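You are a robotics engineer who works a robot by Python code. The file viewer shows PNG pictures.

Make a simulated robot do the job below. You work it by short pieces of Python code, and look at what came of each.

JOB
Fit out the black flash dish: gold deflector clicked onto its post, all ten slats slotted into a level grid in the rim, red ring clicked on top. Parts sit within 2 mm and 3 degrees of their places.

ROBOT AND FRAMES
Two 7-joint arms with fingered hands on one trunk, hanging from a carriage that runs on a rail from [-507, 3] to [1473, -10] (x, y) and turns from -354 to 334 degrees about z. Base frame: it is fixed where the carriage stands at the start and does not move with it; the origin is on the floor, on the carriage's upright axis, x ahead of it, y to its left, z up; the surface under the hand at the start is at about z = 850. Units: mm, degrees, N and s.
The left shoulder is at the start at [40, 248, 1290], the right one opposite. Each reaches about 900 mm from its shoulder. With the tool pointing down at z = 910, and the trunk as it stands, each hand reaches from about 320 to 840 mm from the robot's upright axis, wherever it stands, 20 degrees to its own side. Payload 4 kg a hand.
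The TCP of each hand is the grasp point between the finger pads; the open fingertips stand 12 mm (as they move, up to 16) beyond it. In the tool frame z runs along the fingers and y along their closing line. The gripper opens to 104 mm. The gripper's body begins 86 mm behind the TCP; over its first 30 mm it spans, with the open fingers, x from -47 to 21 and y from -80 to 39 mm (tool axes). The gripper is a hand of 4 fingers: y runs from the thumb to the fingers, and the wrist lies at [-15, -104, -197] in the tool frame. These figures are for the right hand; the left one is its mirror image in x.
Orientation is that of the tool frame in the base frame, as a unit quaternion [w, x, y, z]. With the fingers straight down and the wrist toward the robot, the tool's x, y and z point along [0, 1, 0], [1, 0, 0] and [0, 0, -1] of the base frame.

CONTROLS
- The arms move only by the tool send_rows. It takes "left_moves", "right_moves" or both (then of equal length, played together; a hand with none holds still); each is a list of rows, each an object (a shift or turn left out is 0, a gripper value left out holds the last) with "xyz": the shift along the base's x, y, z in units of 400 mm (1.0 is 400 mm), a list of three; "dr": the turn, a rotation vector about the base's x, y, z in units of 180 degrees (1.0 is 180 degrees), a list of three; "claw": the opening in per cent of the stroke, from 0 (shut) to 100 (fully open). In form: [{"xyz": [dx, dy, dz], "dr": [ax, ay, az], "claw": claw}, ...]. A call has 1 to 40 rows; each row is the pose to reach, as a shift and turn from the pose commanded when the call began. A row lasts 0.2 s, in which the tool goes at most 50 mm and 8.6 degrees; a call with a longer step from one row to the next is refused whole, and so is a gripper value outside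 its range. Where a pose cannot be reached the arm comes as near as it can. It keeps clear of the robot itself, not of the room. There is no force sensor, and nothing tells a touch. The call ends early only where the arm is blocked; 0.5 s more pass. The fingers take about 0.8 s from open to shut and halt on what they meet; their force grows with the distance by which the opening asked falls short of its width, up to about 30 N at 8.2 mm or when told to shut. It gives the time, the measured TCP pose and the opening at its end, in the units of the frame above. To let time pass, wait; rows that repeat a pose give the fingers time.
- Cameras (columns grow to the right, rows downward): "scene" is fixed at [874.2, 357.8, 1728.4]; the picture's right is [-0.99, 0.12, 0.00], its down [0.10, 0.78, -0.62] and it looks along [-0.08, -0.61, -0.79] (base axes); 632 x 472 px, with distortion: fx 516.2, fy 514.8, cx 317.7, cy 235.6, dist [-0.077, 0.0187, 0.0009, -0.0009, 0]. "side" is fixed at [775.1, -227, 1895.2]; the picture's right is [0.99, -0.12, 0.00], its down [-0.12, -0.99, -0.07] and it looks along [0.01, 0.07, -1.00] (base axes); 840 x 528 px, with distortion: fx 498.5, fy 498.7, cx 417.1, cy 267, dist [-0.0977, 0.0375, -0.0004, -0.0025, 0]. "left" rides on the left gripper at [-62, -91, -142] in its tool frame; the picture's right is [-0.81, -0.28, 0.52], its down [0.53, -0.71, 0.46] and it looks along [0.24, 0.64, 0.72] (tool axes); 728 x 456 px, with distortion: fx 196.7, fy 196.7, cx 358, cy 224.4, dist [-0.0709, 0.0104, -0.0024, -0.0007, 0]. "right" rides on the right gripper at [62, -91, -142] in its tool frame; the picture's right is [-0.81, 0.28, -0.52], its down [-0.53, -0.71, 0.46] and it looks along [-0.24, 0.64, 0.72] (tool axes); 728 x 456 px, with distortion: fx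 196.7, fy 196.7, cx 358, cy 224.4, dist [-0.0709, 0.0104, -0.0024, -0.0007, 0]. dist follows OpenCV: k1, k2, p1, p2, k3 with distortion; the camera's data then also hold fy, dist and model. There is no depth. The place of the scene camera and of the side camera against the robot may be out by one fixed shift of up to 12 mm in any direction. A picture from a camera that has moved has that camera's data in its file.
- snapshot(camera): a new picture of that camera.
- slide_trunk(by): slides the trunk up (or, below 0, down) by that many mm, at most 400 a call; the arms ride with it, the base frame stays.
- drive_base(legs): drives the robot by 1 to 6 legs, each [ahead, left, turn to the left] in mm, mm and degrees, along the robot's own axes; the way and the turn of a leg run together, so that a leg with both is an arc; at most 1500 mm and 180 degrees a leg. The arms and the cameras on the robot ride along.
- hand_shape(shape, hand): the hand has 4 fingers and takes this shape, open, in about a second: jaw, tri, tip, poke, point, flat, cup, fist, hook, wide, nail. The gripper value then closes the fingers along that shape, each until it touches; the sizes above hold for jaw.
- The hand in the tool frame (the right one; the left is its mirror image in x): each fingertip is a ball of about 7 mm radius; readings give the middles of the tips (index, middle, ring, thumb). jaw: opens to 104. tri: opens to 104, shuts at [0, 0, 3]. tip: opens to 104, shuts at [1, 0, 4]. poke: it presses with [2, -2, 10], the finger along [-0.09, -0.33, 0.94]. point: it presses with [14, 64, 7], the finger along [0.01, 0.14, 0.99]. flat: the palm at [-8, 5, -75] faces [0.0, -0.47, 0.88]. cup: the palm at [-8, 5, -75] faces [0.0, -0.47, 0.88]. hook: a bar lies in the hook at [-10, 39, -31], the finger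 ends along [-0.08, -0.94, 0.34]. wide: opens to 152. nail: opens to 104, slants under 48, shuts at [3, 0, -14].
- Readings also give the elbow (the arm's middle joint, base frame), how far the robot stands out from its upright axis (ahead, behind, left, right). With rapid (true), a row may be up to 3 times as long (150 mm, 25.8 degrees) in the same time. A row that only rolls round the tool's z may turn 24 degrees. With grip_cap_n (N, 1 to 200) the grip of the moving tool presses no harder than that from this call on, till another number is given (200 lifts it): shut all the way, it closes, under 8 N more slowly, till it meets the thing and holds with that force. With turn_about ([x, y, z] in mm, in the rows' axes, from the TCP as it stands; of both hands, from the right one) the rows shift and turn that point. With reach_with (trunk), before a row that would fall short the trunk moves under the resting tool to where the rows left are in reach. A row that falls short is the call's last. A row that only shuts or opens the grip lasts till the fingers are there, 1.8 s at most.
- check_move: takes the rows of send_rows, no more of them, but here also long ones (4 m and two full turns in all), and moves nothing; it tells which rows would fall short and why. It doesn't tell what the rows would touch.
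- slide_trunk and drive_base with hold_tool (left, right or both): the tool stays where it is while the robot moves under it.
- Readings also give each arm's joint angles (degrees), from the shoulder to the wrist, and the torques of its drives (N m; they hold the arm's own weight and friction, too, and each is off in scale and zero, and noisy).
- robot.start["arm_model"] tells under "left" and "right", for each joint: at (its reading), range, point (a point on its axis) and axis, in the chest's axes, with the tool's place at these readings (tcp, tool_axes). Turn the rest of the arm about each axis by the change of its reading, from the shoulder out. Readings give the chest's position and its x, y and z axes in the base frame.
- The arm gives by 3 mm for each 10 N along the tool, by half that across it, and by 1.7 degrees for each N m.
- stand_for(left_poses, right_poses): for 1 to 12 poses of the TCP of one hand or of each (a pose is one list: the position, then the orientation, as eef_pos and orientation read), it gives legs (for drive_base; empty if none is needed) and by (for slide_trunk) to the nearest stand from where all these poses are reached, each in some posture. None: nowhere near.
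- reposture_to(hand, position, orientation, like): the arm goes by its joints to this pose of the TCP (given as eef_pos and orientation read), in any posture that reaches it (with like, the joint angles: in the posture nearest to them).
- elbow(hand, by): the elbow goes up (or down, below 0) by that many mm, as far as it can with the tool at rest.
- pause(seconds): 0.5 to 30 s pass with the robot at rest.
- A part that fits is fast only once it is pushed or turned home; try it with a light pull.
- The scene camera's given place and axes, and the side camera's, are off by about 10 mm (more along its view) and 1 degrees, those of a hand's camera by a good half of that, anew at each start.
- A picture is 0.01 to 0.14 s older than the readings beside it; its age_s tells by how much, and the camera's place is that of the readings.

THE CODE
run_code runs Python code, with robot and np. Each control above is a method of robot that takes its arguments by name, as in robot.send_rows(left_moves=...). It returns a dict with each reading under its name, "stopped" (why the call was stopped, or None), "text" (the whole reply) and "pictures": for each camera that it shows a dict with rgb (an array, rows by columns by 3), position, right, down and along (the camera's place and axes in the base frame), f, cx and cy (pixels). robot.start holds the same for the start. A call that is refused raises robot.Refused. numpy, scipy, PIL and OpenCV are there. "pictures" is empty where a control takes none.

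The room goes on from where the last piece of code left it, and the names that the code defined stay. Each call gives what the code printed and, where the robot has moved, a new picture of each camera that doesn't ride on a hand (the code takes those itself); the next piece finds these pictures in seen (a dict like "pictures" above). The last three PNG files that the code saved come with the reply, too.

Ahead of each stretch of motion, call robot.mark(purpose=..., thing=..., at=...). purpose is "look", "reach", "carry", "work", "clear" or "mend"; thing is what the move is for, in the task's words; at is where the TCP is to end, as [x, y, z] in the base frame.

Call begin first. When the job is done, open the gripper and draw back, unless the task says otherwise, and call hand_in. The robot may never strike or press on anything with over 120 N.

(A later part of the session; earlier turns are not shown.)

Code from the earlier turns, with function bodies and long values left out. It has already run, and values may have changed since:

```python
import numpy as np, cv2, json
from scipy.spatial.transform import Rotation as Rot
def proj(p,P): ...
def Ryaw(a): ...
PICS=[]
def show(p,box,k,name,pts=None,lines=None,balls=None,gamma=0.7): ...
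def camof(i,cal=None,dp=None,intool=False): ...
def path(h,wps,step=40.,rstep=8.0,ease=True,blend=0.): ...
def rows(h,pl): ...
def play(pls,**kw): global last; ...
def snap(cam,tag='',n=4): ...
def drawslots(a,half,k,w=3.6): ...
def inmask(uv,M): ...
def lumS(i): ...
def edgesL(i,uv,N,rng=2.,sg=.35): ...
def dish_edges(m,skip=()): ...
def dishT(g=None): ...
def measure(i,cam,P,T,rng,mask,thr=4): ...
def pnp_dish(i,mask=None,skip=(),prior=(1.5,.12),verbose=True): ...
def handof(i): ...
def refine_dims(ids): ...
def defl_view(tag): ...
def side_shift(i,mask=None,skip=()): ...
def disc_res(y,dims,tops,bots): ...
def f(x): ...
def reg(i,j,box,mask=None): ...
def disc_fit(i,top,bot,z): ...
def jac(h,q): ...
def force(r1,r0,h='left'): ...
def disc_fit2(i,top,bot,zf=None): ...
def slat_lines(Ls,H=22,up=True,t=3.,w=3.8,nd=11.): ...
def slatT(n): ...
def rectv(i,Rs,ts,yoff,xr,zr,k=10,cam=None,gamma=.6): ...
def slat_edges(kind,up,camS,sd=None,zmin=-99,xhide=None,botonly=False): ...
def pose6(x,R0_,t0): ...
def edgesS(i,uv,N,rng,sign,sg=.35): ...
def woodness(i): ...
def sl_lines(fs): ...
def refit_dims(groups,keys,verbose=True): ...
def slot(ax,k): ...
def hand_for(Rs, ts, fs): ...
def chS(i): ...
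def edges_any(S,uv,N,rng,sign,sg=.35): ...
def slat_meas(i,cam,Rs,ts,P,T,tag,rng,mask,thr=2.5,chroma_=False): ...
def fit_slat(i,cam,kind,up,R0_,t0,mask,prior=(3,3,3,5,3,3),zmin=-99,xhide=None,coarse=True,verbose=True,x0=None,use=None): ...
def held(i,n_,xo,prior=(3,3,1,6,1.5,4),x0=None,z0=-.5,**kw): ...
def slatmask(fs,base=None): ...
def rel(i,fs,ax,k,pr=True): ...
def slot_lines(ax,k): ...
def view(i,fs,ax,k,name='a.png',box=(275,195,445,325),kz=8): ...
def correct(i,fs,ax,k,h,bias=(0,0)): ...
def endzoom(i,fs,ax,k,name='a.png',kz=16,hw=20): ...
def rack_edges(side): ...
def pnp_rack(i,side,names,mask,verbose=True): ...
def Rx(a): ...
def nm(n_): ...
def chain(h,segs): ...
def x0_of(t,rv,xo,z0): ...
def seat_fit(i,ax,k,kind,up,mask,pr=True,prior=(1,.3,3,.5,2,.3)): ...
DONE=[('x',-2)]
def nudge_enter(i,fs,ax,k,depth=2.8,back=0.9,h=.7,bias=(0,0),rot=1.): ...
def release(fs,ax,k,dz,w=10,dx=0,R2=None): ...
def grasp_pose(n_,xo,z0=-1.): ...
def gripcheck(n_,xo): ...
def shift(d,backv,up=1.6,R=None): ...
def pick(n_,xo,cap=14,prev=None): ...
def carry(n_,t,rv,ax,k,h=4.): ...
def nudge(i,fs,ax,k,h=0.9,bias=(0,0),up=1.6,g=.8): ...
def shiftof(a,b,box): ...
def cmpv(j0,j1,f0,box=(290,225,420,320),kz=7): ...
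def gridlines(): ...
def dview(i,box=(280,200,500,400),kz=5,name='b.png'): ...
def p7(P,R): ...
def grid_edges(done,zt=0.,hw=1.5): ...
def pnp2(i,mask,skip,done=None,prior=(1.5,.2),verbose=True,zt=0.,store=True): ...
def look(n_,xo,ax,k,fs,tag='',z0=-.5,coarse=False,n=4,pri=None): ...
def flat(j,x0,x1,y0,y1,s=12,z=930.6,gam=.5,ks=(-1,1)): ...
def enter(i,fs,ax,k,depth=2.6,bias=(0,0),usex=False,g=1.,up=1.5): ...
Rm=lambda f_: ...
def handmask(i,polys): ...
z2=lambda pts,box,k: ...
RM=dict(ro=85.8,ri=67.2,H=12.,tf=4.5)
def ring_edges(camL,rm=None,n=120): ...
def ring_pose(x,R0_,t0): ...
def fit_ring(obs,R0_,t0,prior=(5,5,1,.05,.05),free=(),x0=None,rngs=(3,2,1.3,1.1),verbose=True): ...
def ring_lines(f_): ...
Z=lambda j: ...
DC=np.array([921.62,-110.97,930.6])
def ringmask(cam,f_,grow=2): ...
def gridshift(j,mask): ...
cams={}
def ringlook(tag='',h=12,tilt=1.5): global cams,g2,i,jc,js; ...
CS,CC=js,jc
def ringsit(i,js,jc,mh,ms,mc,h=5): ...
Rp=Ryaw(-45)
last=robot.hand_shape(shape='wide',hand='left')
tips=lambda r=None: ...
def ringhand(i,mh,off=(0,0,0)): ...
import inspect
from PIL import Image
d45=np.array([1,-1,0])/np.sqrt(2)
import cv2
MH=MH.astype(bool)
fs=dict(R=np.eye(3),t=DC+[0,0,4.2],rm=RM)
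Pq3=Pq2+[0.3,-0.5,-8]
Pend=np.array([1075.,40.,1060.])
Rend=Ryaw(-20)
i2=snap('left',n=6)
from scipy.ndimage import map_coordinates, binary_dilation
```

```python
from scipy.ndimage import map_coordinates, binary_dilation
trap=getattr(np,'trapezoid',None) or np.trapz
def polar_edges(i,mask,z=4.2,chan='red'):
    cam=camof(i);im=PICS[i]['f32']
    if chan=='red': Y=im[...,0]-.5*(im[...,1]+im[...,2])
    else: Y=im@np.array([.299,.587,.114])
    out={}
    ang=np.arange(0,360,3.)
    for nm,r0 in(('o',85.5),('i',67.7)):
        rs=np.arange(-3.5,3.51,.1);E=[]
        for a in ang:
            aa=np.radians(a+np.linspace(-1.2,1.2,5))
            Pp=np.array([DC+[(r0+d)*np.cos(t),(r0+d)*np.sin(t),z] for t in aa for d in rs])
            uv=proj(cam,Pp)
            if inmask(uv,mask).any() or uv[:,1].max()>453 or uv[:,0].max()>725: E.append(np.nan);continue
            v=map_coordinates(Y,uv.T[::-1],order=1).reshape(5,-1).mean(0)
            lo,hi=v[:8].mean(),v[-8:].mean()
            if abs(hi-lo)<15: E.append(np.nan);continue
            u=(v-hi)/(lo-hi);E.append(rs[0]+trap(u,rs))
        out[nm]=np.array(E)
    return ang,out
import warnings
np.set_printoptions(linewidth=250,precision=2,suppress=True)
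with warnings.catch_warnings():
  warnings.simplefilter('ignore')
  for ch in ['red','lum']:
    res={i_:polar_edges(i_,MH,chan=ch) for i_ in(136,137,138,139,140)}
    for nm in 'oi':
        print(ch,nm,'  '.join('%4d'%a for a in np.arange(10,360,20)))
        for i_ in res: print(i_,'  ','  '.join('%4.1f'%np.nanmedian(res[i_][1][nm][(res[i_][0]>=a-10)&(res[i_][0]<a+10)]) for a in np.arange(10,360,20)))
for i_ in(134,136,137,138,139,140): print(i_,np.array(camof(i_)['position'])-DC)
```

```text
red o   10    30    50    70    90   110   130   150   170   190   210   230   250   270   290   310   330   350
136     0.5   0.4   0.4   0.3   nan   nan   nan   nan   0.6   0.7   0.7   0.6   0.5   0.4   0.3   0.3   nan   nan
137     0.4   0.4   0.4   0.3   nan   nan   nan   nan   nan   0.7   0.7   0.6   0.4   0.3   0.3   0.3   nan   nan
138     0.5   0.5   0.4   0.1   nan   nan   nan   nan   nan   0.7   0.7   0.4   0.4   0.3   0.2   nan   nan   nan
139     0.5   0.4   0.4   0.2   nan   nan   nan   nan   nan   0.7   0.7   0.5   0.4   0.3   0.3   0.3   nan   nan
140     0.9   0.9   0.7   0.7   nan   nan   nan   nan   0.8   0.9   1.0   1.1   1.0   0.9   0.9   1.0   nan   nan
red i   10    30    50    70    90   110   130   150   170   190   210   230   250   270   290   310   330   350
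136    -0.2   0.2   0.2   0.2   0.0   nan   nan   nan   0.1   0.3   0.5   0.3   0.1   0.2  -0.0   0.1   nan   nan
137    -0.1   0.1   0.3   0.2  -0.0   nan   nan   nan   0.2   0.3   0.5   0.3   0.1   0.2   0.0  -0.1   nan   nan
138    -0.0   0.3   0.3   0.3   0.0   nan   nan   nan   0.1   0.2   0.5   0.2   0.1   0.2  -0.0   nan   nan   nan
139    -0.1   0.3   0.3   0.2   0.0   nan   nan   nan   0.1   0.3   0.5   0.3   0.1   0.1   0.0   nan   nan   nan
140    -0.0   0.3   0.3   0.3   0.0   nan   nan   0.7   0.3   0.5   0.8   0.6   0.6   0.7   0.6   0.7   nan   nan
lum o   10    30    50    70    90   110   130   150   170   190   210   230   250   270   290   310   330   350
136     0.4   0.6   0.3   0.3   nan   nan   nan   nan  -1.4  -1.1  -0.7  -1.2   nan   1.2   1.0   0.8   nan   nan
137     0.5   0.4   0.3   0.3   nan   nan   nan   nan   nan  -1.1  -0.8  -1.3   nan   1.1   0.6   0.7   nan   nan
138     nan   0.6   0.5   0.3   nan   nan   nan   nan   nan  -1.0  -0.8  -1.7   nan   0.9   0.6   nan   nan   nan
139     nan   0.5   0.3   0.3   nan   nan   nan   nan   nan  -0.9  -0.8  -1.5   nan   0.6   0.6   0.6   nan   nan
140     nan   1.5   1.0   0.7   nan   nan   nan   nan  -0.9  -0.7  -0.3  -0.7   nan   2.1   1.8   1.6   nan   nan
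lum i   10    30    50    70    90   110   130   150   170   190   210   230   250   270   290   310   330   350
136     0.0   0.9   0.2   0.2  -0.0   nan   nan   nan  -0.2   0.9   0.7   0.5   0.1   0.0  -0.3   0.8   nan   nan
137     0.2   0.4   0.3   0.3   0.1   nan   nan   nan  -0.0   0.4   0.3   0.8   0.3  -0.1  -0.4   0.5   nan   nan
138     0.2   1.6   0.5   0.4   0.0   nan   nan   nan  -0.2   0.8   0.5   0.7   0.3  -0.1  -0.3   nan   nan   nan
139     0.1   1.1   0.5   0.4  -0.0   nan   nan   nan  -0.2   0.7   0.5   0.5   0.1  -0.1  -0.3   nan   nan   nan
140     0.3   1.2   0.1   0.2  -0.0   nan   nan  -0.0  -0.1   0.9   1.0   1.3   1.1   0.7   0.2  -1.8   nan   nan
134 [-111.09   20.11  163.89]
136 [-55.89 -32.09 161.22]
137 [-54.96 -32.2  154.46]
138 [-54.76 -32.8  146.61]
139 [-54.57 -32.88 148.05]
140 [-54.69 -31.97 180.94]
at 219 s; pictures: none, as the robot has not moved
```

```python
i3=snap('left',n=10);f5=ringhand(i3,MH)
js=snap('side',n=12);jc=snap('scene',n=12)
for n_ in range(118,len(PICS)):
    p=PICS[n_];print(n_,{k:(v if not isinstance(v,np.ndarray) else v.shape) for k,v in p.items() if k in('cam','tag','nuse','clock','t')}, np.array(p['position']).round(1))
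print(PICS[-1].keys())
with warnings.catch_warnings():
  warnings.simplefilter('ignore')
  for ch in ['red']:
    res={i_:polar_edges(i_,MH,chan=ch) for i_ in(136,139,140,i3)}
    for nm in 'oi':
        print(ch,nm,'  '.join('%4d'%a for a in np.arange(10,360,20)))
        for i_ in res: print(i_,'  ','  '.join('%4.1f'%np.nanmedian(res[i_][1][nm][(res[i_][0]>=a-10)&(res[i_][0]<a+10)]) for a in np.arange(10,360,20)))
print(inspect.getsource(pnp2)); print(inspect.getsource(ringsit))
```

```text
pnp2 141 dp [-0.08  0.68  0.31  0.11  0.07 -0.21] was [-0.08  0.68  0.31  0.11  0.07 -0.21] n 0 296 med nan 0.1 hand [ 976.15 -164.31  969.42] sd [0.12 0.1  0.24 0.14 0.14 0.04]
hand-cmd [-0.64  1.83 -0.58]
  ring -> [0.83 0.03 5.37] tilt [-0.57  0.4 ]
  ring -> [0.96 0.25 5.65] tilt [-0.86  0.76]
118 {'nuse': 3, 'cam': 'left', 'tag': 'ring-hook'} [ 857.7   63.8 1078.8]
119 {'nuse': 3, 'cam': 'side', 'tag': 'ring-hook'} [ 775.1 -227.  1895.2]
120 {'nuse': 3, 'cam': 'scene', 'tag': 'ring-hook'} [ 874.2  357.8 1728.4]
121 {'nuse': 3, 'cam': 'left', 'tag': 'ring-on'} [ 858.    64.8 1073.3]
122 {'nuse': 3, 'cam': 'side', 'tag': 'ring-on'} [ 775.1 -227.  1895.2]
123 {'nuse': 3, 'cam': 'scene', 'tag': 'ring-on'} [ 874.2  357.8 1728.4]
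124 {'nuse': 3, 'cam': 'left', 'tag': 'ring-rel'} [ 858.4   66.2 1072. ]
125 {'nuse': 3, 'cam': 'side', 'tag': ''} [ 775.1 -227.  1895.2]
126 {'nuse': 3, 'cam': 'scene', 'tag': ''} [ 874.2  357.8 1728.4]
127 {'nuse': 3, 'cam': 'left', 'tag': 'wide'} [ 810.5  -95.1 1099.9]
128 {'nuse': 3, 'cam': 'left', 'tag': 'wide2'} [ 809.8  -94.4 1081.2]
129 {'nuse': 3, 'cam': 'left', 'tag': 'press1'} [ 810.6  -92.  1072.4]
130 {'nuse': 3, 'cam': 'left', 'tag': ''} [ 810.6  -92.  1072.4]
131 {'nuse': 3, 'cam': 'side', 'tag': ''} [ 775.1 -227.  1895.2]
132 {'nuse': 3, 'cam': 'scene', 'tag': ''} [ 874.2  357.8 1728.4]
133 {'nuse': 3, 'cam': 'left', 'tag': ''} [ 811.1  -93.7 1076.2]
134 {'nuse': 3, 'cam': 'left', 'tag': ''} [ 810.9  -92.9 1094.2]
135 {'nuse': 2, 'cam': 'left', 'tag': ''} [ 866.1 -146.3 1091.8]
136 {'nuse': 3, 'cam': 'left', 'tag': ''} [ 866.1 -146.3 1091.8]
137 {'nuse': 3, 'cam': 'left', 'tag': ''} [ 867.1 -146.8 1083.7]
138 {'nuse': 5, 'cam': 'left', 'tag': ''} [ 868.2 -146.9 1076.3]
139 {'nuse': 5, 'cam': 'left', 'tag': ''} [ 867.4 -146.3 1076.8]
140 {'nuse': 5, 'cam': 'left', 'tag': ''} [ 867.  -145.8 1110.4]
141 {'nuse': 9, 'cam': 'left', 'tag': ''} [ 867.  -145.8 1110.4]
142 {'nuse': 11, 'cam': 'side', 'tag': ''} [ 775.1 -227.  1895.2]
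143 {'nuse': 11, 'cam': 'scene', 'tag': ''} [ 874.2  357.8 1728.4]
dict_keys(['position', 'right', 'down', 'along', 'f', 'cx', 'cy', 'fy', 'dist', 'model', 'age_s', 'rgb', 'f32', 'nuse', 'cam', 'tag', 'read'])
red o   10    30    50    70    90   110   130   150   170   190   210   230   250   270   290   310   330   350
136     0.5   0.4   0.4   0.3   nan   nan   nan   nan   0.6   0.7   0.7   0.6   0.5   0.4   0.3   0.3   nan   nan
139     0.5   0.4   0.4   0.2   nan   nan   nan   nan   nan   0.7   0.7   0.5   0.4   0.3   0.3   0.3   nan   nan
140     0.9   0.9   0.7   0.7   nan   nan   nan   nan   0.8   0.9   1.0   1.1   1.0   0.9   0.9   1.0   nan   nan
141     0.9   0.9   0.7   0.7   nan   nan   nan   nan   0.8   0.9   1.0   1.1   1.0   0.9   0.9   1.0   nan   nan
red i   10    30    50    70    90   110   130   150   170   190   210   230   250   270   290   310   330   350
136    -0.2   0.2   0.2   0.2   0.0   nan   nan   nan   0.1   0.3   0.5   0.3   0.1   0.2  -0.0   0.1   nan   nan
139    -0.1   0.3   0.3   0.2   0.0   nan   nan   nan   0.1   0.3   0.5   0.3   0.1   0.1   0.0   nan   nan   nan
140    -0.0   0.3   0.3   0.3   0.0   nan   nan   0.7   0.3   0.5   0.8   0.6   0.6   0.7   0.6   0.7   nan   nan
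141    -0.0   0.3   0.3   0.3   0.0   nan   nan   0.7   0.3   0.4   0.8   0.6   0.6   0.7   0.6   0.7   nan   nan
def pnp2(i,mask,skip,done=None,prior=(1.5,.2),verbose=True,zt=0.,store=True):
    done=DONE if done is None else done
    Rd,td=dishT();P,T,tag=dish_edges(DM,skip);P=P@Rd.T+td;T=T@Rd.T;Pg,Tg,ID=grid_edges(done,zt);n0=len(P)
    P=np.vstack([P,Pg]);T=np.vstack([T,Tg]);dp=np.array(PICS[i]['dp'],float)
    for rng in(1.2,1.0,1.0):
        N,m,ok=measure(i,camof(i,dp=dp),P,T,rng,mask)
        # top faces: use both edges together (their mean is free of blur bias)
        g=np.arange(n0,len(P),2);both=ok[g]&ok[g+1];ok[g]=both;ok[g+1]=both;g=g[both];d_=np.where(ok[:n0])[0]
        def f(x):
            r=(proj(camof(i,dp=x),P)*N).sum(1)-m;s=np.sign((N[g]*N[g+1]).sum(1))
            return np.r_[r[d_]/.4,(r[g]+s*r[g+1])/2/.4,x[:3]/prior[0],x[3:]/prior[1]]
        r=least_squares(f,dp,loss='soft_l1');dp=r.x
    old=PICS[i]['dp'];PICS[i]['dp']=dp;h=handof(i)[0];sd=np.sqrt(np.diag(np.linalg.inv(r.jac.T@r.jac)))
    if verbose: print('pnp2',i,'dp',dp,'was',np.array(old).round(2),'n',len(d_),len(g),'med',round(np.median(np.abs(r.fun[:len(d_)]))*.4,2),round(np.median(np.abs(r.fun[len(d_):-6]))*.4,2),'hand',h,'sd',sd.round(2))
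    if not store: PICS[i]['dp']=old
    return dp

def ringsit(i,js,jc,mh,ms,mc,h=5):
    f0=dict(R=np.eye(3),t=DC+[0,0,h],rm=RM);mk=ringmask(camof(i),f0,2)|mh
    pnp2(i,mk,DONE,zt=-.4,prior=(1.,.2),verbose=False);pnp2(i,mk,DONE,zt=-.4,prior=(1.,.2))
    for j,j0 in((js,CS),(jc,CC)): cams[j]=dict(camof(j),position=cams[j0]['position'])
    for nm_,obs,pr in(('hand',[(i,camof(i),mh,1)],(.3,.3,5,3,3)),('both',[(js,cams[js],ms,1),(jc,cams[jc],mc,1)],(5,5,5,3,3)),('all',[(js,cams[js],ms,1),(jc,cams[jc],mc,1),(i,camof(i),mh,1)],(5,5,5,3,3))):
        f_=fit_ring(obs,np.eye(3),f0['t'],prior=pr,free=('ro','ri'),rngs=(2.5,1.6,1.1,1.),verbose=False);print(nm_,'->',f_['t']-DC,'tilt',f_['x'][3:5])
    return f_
at 219 s; pictures: none, as the robot has not moved
```

```python
def polar_fixed(j,j0,z=4.2,w=5.):
    cam=dict(camof(j),position=cams[j0]['position']);im=PICS[j]['f32'];Y=im[...,0]-.5*(im[...,1]+im[...,2])
    ang=np.arange(0,360,4.);out={}
    for nm,r0 in(('o',85.5),('i',67.7)):
        rs=np.arange(-w,w+.01,.2);E=[]
        for a in ang:
            aa=np.radians(a+np.linspace(-2,2,5))
            Pp=np.array([DC+[(r0+d)*np.cos(t),(r0+d)*np.sin(t),z] for t in aa for d in rs])
            v=map_coordinates(Y,proj(cam,Pp).T[::-1],order=1).reshape(5,-1).mean(0)
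            lo,hi=v[:4].mean(),v[-4:].mean()
            if max(lo,hi)<45 or abs(hi-lo)<30: E.append(np.nan);continue
            u=(v-hi)/(lo-hi);E.append(rs[0]+trap(u,rs))
        out[nm]=np.array(E)
    return ang,out
with warnings.catch_warnings():
  warnings.simplefilter('ignore')
  for js_,j0,nm_ in(((125,131,142),CS,'side'),((126,132,143),CC,'scene')):
    res={j_:polar_fixed(j_,j0) for j_ in js_}
    for nm in 'oi':
        print(nm_,nm,'  '.join('%4d'%a for a in np.arange(10,360,20)))
        for j_ in res: print(j_,'   ','  '.join('%4.1f'%np.nanmedian(res[j_][1][nm][(res[j_][0]>=a-10)&(res[j_][0]<a+10)]) for a in np.arange(10,360,20)))
A=np.hstack([show(dict(camof(j_),position=cams[CS]['position']),(430,180,540,290),5,None) for j_ in(125,131,142)])
B=np.hstack([show(dict(camof(j_),position=cams[CC]['position']),(195,250,305,360),5,None) for j_ in(126,132,143)])
Image.fromarray(np.vstack([A,B])).save('a.png')
```

```text
side o   10    30    50    70    90   110   130   150   170   190   210   230   250   270   290   310   330   350
125      0.4   0.3   0.1   nan   0.2  -0.1   0.4   0.2   0.5   0.5   0.9   1.1   1.0   0.6   0.5   0.4   0.4   0.4
131     -0.1  -0.2  -0.1  -0.1   nan   nan   nan   0.4   0.7   0.9   1.2   1.1   1.1   0.7   0.4   0.6   nan   0.5
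142      nan   nan   nan   nan   nan  -0.1   0.1   0.3   0.6   1.0   1.5   1.4   1.3   1.0   0.5   0.2   nan   nan
side i   10    30    50    70    90   110   130   150   170   190   210   230   250   270   290   310   330   350
125     -0.1   0.2  -0.2   nan  -0.1  -0.3  -0.3  -0.2  -0.2  -0.2  -0.0  -0.3   0.3  -0.0   0.2  -0.0   0.1  -0.1
131      0.1  -0.6  -0.7   0.9   nan   nan   nan   0.3   0.1   0.2   0.2  -0.0   0.4  -0.0   0.1  -0.0   nan   nan
142      nan   nan   nan   nan   nan  -0.0  -0.3  -0.1   0.0   0.1   0.1   0.1   0.6   0.2   0.4   0.0   nan   nan
scene o   10    30    50    70    90   110   130   150   170   190   210   230   250   270   290   310   330   350
126      0.4   0.5   nan   nan   nan   1.7   1.3   0.9  -0.0  -0.1   0.2   0.2   0.5   0.6   0.5   0.6   0.6   0.6
132      0.1   0.4   0.8   0.8   1.4   0.3   nan   nan   nan   nan   nan   nan   nan   nan   nan   nan  -0.0   0.1
143     -0.1   0.1   0.4   nan   nan   nan   1.4   1.0   0.2   0.4   0.6   0.8   nan   nan   nan   nan   0.4   0.2
scene i   10    30    50    70    90   110   130   150   170   190   210   230   250   270   290   310   330   350
126      0.2  -0.3   nan   nan   nan  -0.9  -0.9  -0.6  -0.7  -0.3  -0.0   0.1  -0.0  -0.1  -0.1   0.1   0.2   0.1
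132     -0.1  -0.3  -0.5  -0.4  -0.6  -0.9   nan   nan   nan   nan   nan   nan   nan   nan   nan   nan   0.1  -0.1
143     -0.2  -0.8  -1.3   nan   nan  -3.8   0.1  -0.5  -0.4   0.1   0.4   0.6   nan   nan   nan   nan   0.0  -0.1
at 219 s; pictures: a.png
```

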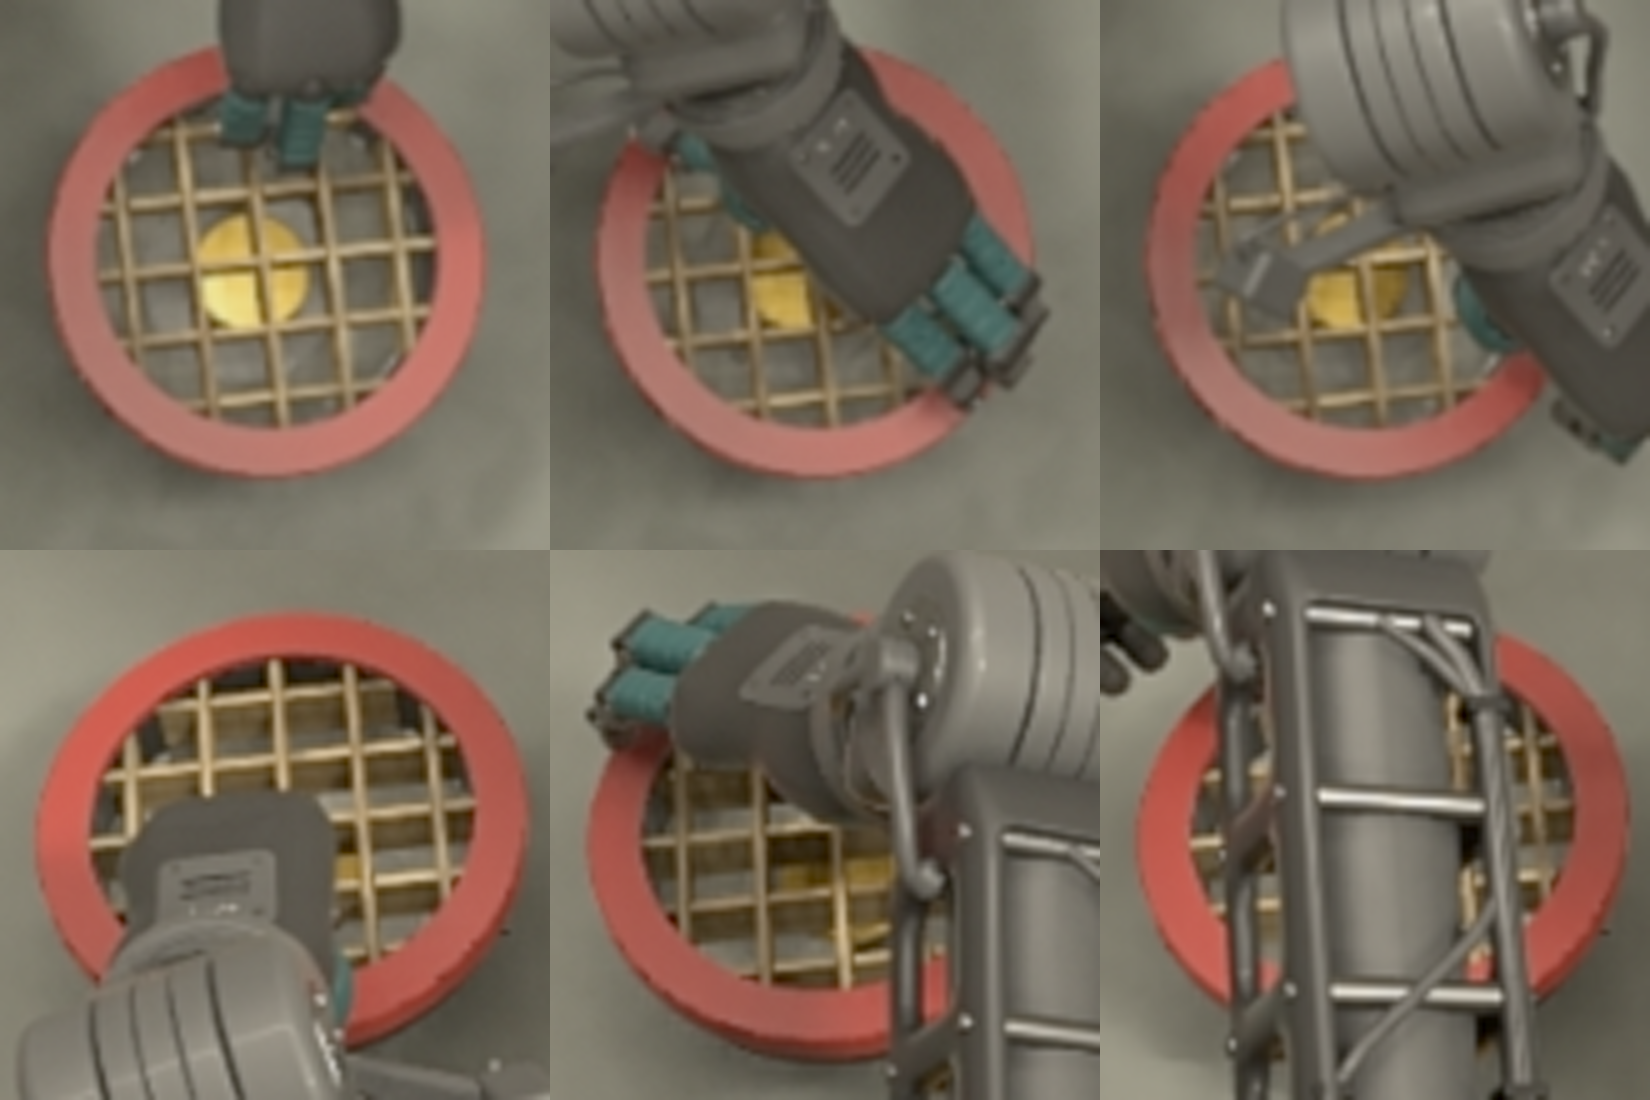

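```python
Pq4=Pq3+[0,0,1.0]
robot.mark(purpose='mend',thing='red ring',at=list(Pq4))
play({'left':[(Pq4+[0,0,22],Rp,17),(Pq4+[0,0,10],Rp,17),(Pq4+[0,0,3],Rp,17),(Pq4,Rp,17)]})
r_free=last
i4=snap('left',n=6);f6=ringhand(i4,MH)
Ph,Rh=handof(i4)
T=np.array(last['left_fingertips'])@Rh.T+Ph; print(T-DC, np.linalg.norm((T-DC)[:,:2],axis=1))
def table(ids,mask=MH):
  with warnings.catch_warnings():
    warnings.simplefilter('ignore')
    res={i_:polar_edges(i_,mask) for i_ in ids}
    for nm in 'oi':
        print('red',nm,'  '.join('%4d'%a for a in np.arange(10,360,20)))
        for i_ in res: print(i_,'  ','  '.join('%4.1f'%np.nanmedian(res[i_][1][nm][(res[i_][0]>=a-10)&(res[i_][0]<a+10)]) for a in np.arange(10,360,20)))
table((137,138,139,140,i4))
A=show(camof(138),(290,200,460,330),5,None,lines=ring_lines(fs))
B=show(camof(i4),(290,200,460,330),5,None,lines=ring_lines(fs))
Image.fromarray(np.vstack([A,B])).save('a.png')
```

```text
left t 220.6 stop None cmd [ 976.78 -166.13  937.  ] err [-0.58  0.63 -1.2 ] rot [ 0.51 -0.04 -0.18] w 25.3
   tips [[-6.1, 19.0, 3.5], [10.5, 19.8, 3.6], [28.1, 20.6, -0.4], [0.1, -20.7, 2.8]] q [56.4, 9.8, -84.4, 102.2, 30.9, -70.1, 47.3] tq [14.42, -3.76, 7.88, 4.58, -0.46, 0.64, 0.2] elb [880.0, 267.8, 1110.7]
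pnp2 144 dp [ 0.41  1.56 -0.04  0.1  -0.09 -0.12] was [ 0.41  1.56 -0.04  0.1  -0.09 -0.12] n 0 262 med nan 0.11 hand [ 975.6  -164.73  935.75] sd [0.06 0.05 0.22 0.12 0.12 0.04]
hand-cmd [-1.18  1.4  -1.25]
  ring -> [0.9  0.11 5.72] tilt [-0.57  0.53]
  ring -> [0.98 0.46 6.08] tilt [-1.06  0.77]
[[ 63.07 -71.51   1.55]
 [ 75.4  -60.37   1.59]
 [ 88.43 -48.56   5.74]
 [ 39.47 -38.99   2.4 ]] [ 95.35  96.59 100.89  55.48]
red o   10    30    50    70    90   110   130   150   170   190   210   230   250   270   290   310   330   350
137     0.4   0.4   0.4   0.3   nan   nan   nan   nan   nan   0.7   0.7   0.6   0.4   0.3   0.3   0.3   nan   nan
138     0.5   0.5   0.4   0.1   nan   nan   nan   nan   nan   0.7   0.7   0.4   0.4   0.3   0.2   nan   nan   nan
139     0.5   0.4   0.4   0.2   nan   nan   nan   nan   nan   0.7   0.7   0.5   0.4   0.3   0.3   0.3   nan   nan
140     0.9   0.9   0.7   0.7   nan   nan   nan   nan   0.8   0.9   1.0   1.1   1.0   0.9   0.9   1.0   nan   nan
144     1.2   1.1   1.1   0.8   nan   nan   nan   nan   nan   1.0   1.1   1.1   1.1   1.1   1.1   nan   nan   nan
red i   10    30    50    70    90   110   130   150   170   190   210   230   250   270   290   310   330   350
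137    -0.1   0.1   0.3   0.2  -0.0   nan   nan   nan   0.2   0.3   0.5   0.3   0.1   0.2   0.0  -0.1   nan   nan
138    -0.0   0.3   0.3   0.3   0.0   nan   nan   nan   0.1   0.2   0.5   0.2   0.1   0.2  -0.0   nan   nan   nan
139    -0.1   0.3   0.3   0.2   0.0   nan   nan   nan   0.1   0.3   0.5   0.3   0.1   0.1   0.0   nan   nan   nan
140    -0.0   0.3   0.3   0.3   0.0   nan   nan   0.7   0.3   0.5   0.8   0.6   0.6   0.7   0.6   0.7   nan   nan
144     0.1   0.3   0.6   0.5   0.3   nan   nan   nan   0.2   0.5   0.8   0.7   0.7   0.8   0.7   nan   nan   nan
at 221 s; pictures: scene, side, a.png
```

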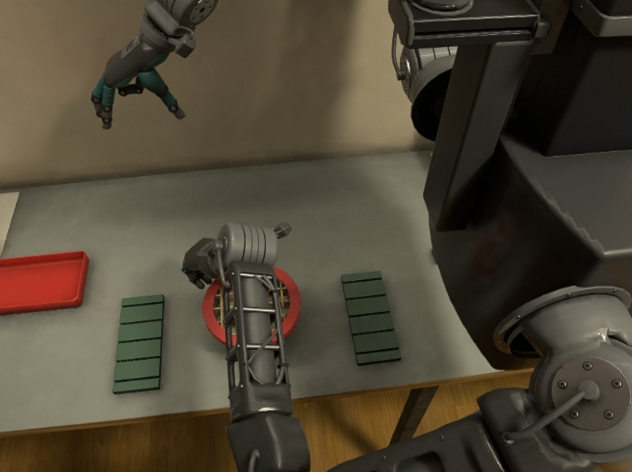

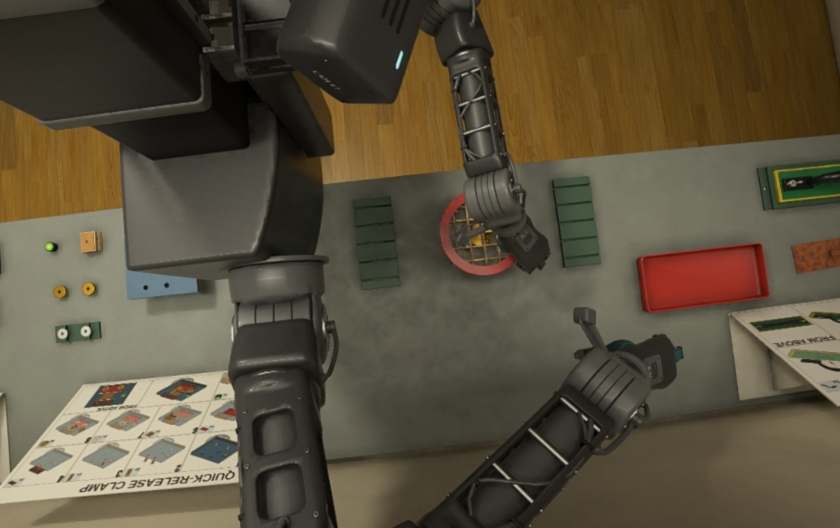

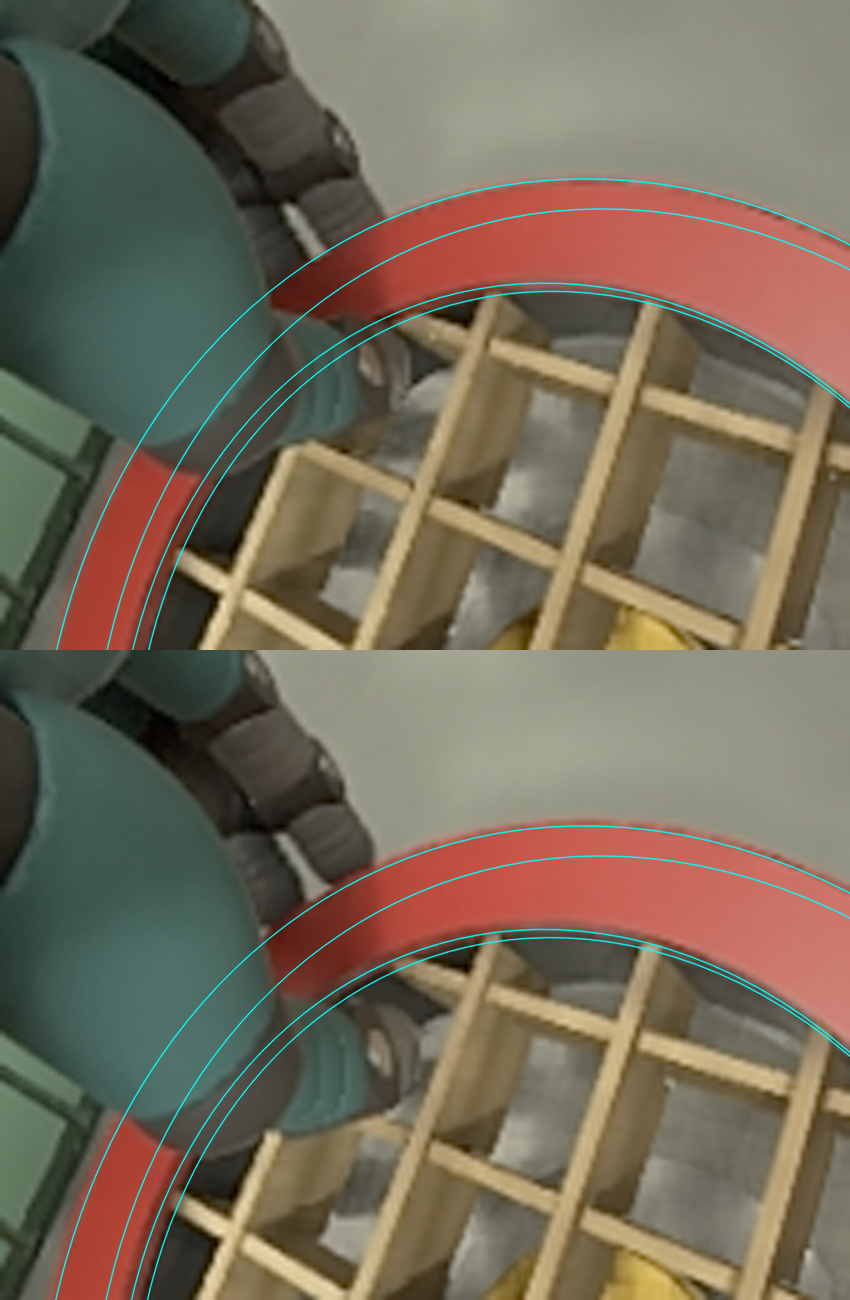

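```python
robot.mark(purpose='mend',thing='red ring',at=list(Pq4+[0,0,14]))
play({'left':[(Pq4,Rp,0)]},grip_cap_n=10)
r_grip=last
play({'left':[(Pq4+[0,0,2],Rp,None),(Pq4+[0,0,5],Rp,None),(Pq4+[0,0,9],Rp,None),(Pq4+[0,0,14],Rp,None)]})
print(force(last,r_grip))
i5=snap('left',n=6)
js=snap('side',n=4);jc=snap('scene',n=4)
fl=dict(R=np.eye(3),t=DC+[0,0,5.4+14],rm=RM)
PICS[i5]['dp']=np.array([0.2,1.2,0.3,.1,-.05,-.15])
show(camof(i5),(260,200,560,456),4,'a.png',lines=ring_lines(fl))
```

```text
left t 221.9 stop None cmd [ 976.78 -166.13  937.  ] err [-0.28  0.33 -1.  ] rot [ 0.34 -0.23 -0.23] w 12.5
   tips [[-6.0, 13.0, 3.2], [11.6, 12.6, 4.1], [26.8, 9.3, 0.3], [0.0, -14.4, 2.7]] q [56.4, 9.8, -84.4, 102.2, 30.9, -70.0, 47.2] tq [14.55, -4.24, 7.68, 4.42, -0.21, 0.58, 0.17] elb [879.1, 267.7, 1110.6]
left t 223.1 stop None cmd [ 976.78 -166.13  951.  ] err [-0.38  2.43 -1.1 ] rot [ 0.56 -0.14 -0.08] w 12.4
   tips [[-6.0, 13.0, 3.2], [11.6, 12.6, 4.1], [26.4, 9.1, -0.1], [-0.1, -15.0, 3.4]] q [57.2, 9.9, -83.3, 103.5, 32.0, -71.6, 47.1] tq [15.31, -4.96, 8.22, 4.56, -0.41, 0.53, 0.23] elb [884.0, 270.0, 1118.5]
[0.24 0.32 1.57]
at 223 s; pictures: scene, side, a.png
```

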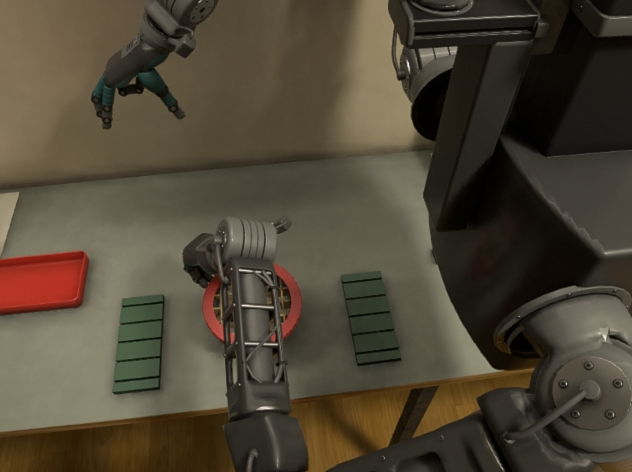

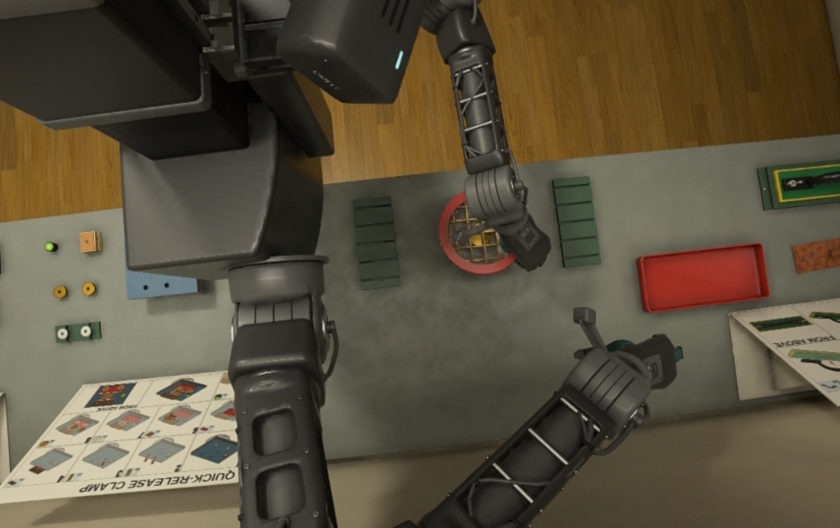

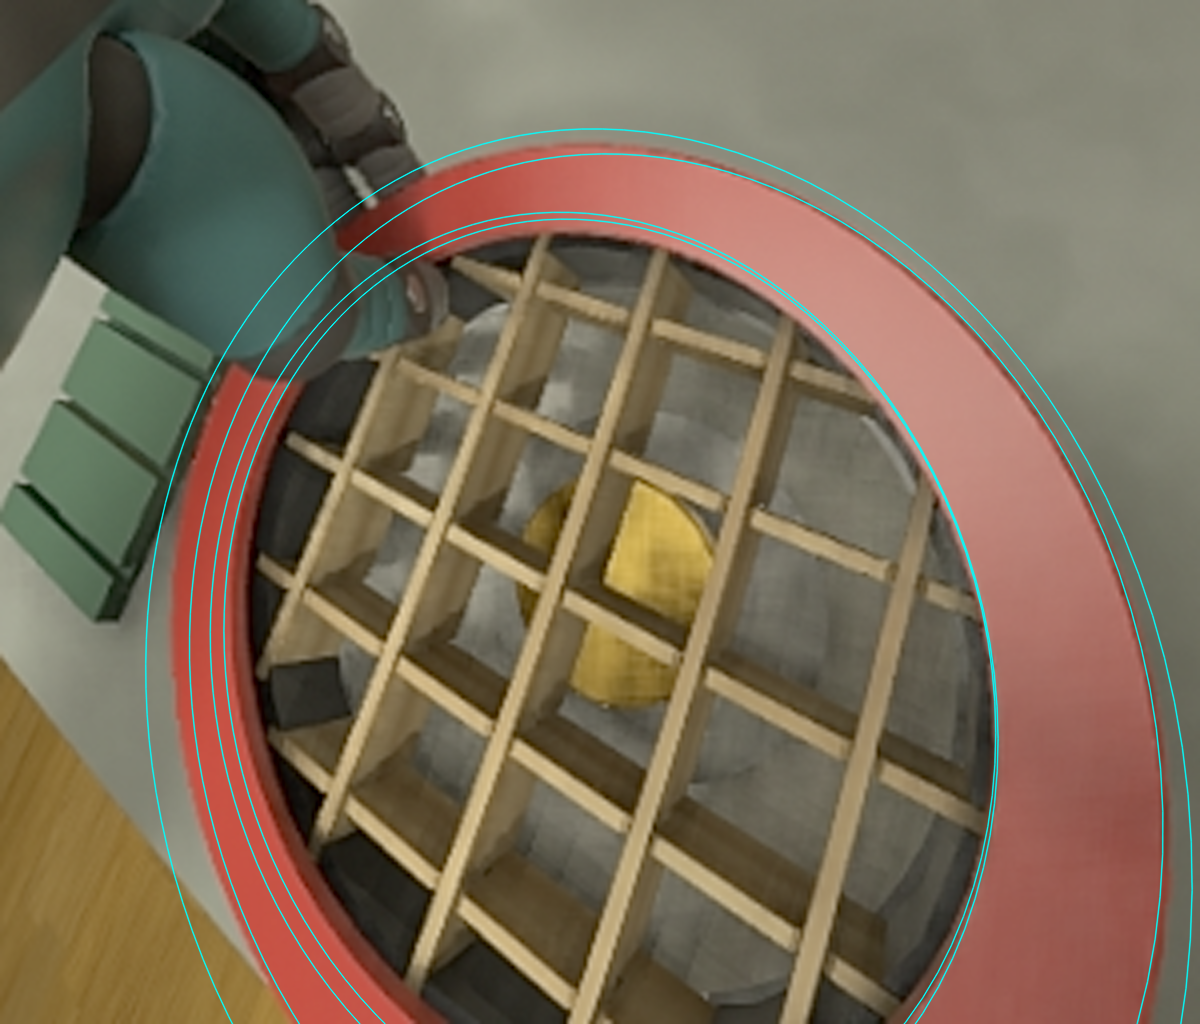

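```python
ax=np.array([-1,-1,0])/np.sqrt(2)
def tiltR(deg): return Rot.from_rotvec(ax*np.radians(deg)).as_matrix()
print(tiltR(5)@(76*d45))
R0=tiltR(5.0);t0=DC+[-1,1.5,5.4+6.5]
f0=dict(R=R0,t=t0,rm=RM);mk=ringmask(camof(i5),f0,3)|MH
with warnings.catch_warnings():
    warnings.simplefilter('ignore');pnp2(i5,mk,DONE,zt=-.4,prior=(2.,.3),verbose=False);pnp2(i5,mk,DONE,zt=-.4,prior=(2.,.3))
    for j,j0 in((js,CS),(jc,CC)): cams[j]=dict(camof(j),position=cams[j0]['position'])
    f7=fit_ring([(i5,camof(i5),MH,1)],R0,t0,prior=(5,5,8,5,5),rngs=(5,4,2.5,1.6,1.1,1.),verbose=False)
print(f7['t']-DC,f7['x'],f7['R'][:,2])
for a in range(0,360,45):
    p=f7['t']+f7['R']@np.array([80*np.cos(np.radians(a)),80*np.sin(np.radians(a)),0])-DC;print(a,p,np.linalg.norm(p[:2]))
show(camof(i5),(260,200,560,456),4,'a.png',lines=ring_lines(f7))
A=show(cams[js],(430,180,540,290),7,None,lines=ring_lines(f7));B=show(cams[jc],(195,250,305,360),7,None,lines=ring_lines(f7))
Image.fromarray(np.hstack([A,B])).save('b.png')
```

```text
[ 53.54 -53.54   6.62]
pnp2 145 dp [-0.95  0.08  1.7   0.01 -0.16 -0.21] was [-0.95  0.08  1.7   0.02 -0.17 -0.2 ] n 0 295 med nan 0.1 hand [ 975.28 -164.02  950.12] sd [0.08 0.06 0.22 0.12 0.13 0.04]
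[-1.24  2.91 12.98] [-0.17  1.34  1.18 -2.74  1.11] [-0.04  0.11  0.99]
0 [78.68  2.93 16.38] 78.73849120180641
45 [55.52 59.16  9.2 ] 81.12970972949641
90 [-0.89 82.43  4.25] 82.4373667707773
135 [-57.51  59.13   4.41] 82.48555749348634
180 [-81.17   2.89   9.59] 81.22371369595572
225 [-58.01 -53.33  16.76] 78.80012733147716
270 [ -1.59 -76.61  21.72] 76.62561321426057
315 [ 55.03 -53.3   21.56] 76.60997742200453
at 223 s; pictures: a.png, b.png
```

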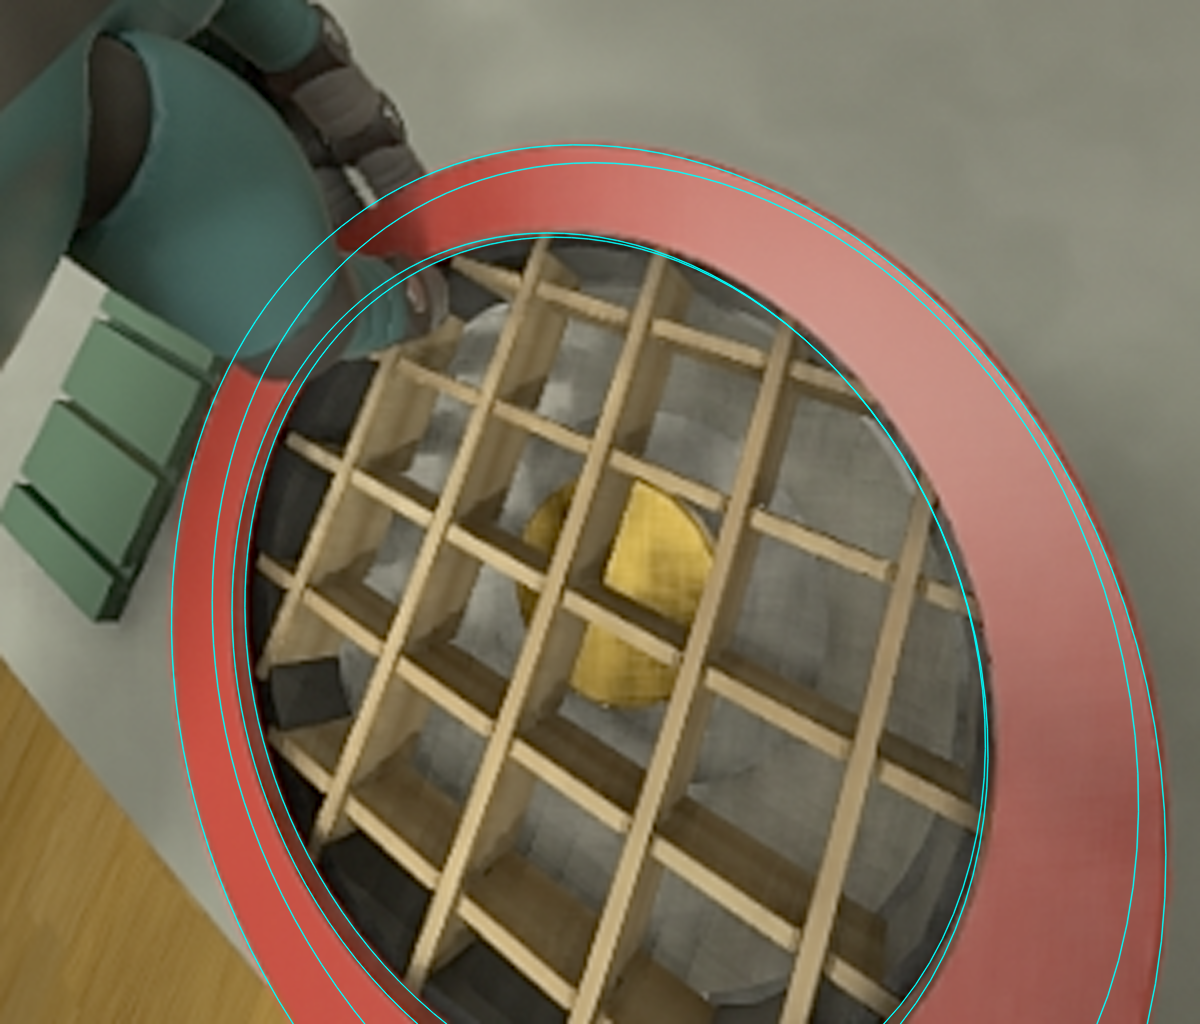

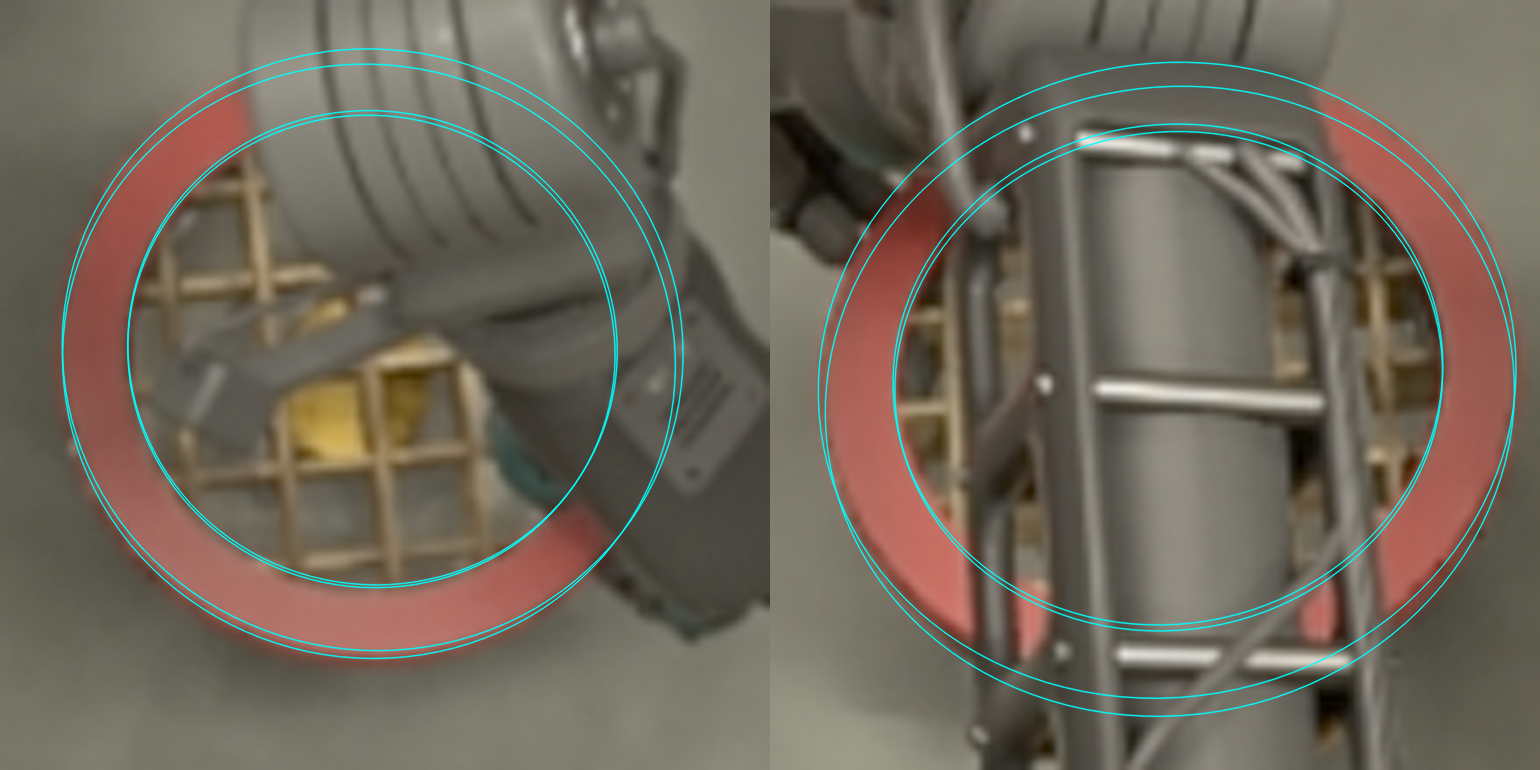

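```python
def pmask(j,poly,org,k):
    m=np.zeros(PICS[j]['rgb'].shape[:2],np.uint8);cv2.fillPoly(m,[np.round(np.array(poly)/k+org).astype(np.int32)],1);return binary_dilation(m>0,iterations=1)
MS2=pmask(js,[(235,0),(250,200),(160,340),(150,400),(250,460),(480,400),(500,500),(560,520),(620,570),(690,650),(770,650),(770,0)],[430,180],7)
MC2=pmask(jc,[(0,0),(0,270),(80,275),(180,200),(185,660),(215,770),(650,770),(620,500),(575,200),(565,0)],[195,250],7)
best=[]
with warnings.catch_warnings():
  warnings.simplefilter('ignore')
  for tl,z in((5,12),(4,13),(5,13.5),(3,15)):
    f8=fit_ring([(i5,camof(i5),MH,1),(js,cams[js],MS2,1),(jc,cams[jc],MC2,1)],tiltR(tl),DC+[-1.5,1.5,z],prior=(5,5,8,5,5),rngs=(3.5,2.5,1.6,1.1,1.),verbose=True)
    print(f8['t']-DC,f8['R'][:,2]);best.append(f8)
f8=best[1]
for a in range(0,360,45):
    p=f8['t']+f8['R']@np.array([80*np.cos(np.radians(a)),80*np.sin(np.radians(a)),0])-DC;print(a,p,np.linalg.norm(p[:2]))
show(camof(i5),(260,200,560,456),4,'a.png',lines=ring_lines(f8))
A=show(cams[js],(430,180,540,290),7,None,lines=ring_lines(f8));B=show(cams[jc],(195,250,305,360),7,None,lines=ring_lines(f8))
Image.fromarray(np.hstack([A,B])).save('b.png');print(RM)
```

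```text
ring t [ 920.51 -109.01  942.8 ] tilt [-1.47  0.76] {'ro': 85.9, 'ri': 67.7, 'H': 13.0, 'tf': 4.1} sd [0.08 0.1  0.13 0.16 0.17] [{0: (65, 0.25), 1: (30, 0.56), 3: (31, 0.19)}, {0: (19, 0.38), 1: (42, 0.46)}, {0: (33, 0.41), 1: (13, 0.46), 2: (2, 0.1)}]
[-1.11  1.96 12.2 ] [-0.05  0.09  1.  ]
ring t [ 920.51 -109.01  942.81] tilt [-2.19  0.06] {'ro': 85.9, 'ri': 67.7, 'H': 13.0, 'tf': 4.1} sd [0.08 0.1  0.13 0.16 0.17] [{0: (65, 0.24), 1: (30, 0.56), 3: (31, 0.18)}, {0: (19, 0.38), 1: (42, 0.46)}, {0: (33, 0.4), 1: (13, 0.46), 2: (2, 0.1)}]
[-1.11  1.96 12.21] [-0.05  0.09  1.  ]
ring t [ 920.49 -109.    942.75] tilt [-1.44  0.73] {'ro': 85.9, 'ri': 67.7, 'H': 13.0, 'tf': 4.1} sd [0.09 0.1  0.13 0.16 0.17] [{0: (65, 0.27), 1: (30, 0.57), 3: (31, 0.19)}, {0: (19, 0.39), 1: (42, 0.46)}, {0: (33, 0.39), 1: (13, 0.45), 2: (2, 0.07)}]
[-1.13  1.97 12.15] [-0.05  0.09  1.  ]
ring t [ 920.46 -109.02  942.67] tilt [-2.71 -0.7 ] {'ro': 85.9, 'ri': 67.7, 'H': 13.0, 'tf': 4.1} sd [0.08 0.1  0.14 0.17 0.17] [{0: (65, 0.28), 1: (30, 0.54), 3: (31, 0.2)}, {0: (18, 0.38), 1: (42, 0.44)}, {0: (33, 0.38), 1: (14, 0.41), 2: (2, 0.08)}]
[-1.16  1.95 12.07] [-0.05  0.08  1.  ]
0 [78.8   2.05 16.07] 78.82798930697953
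45 [55.57 58.38 10.  ] 80.59973612773058
90 [-0.86 81.66  5.22] 81.66118932543469
135 [-57.43  58.25   4.54] 81.80321540348523
180 [-81.01   1.87   8.35] 81.03402016049874
225 [-57.78 -54.45  14.42] 79.39806312616199
270 [ -1.35 -77.73  19.19] 77.74307361967126
315 [ 55.22 -54.32  19.88] 77.46459653955935
{'ro': 85.9, 'ri': 67.7, 'H': 13.0, 'tf': 4.1}
at 223 s; pictures: a.png, b.png
```

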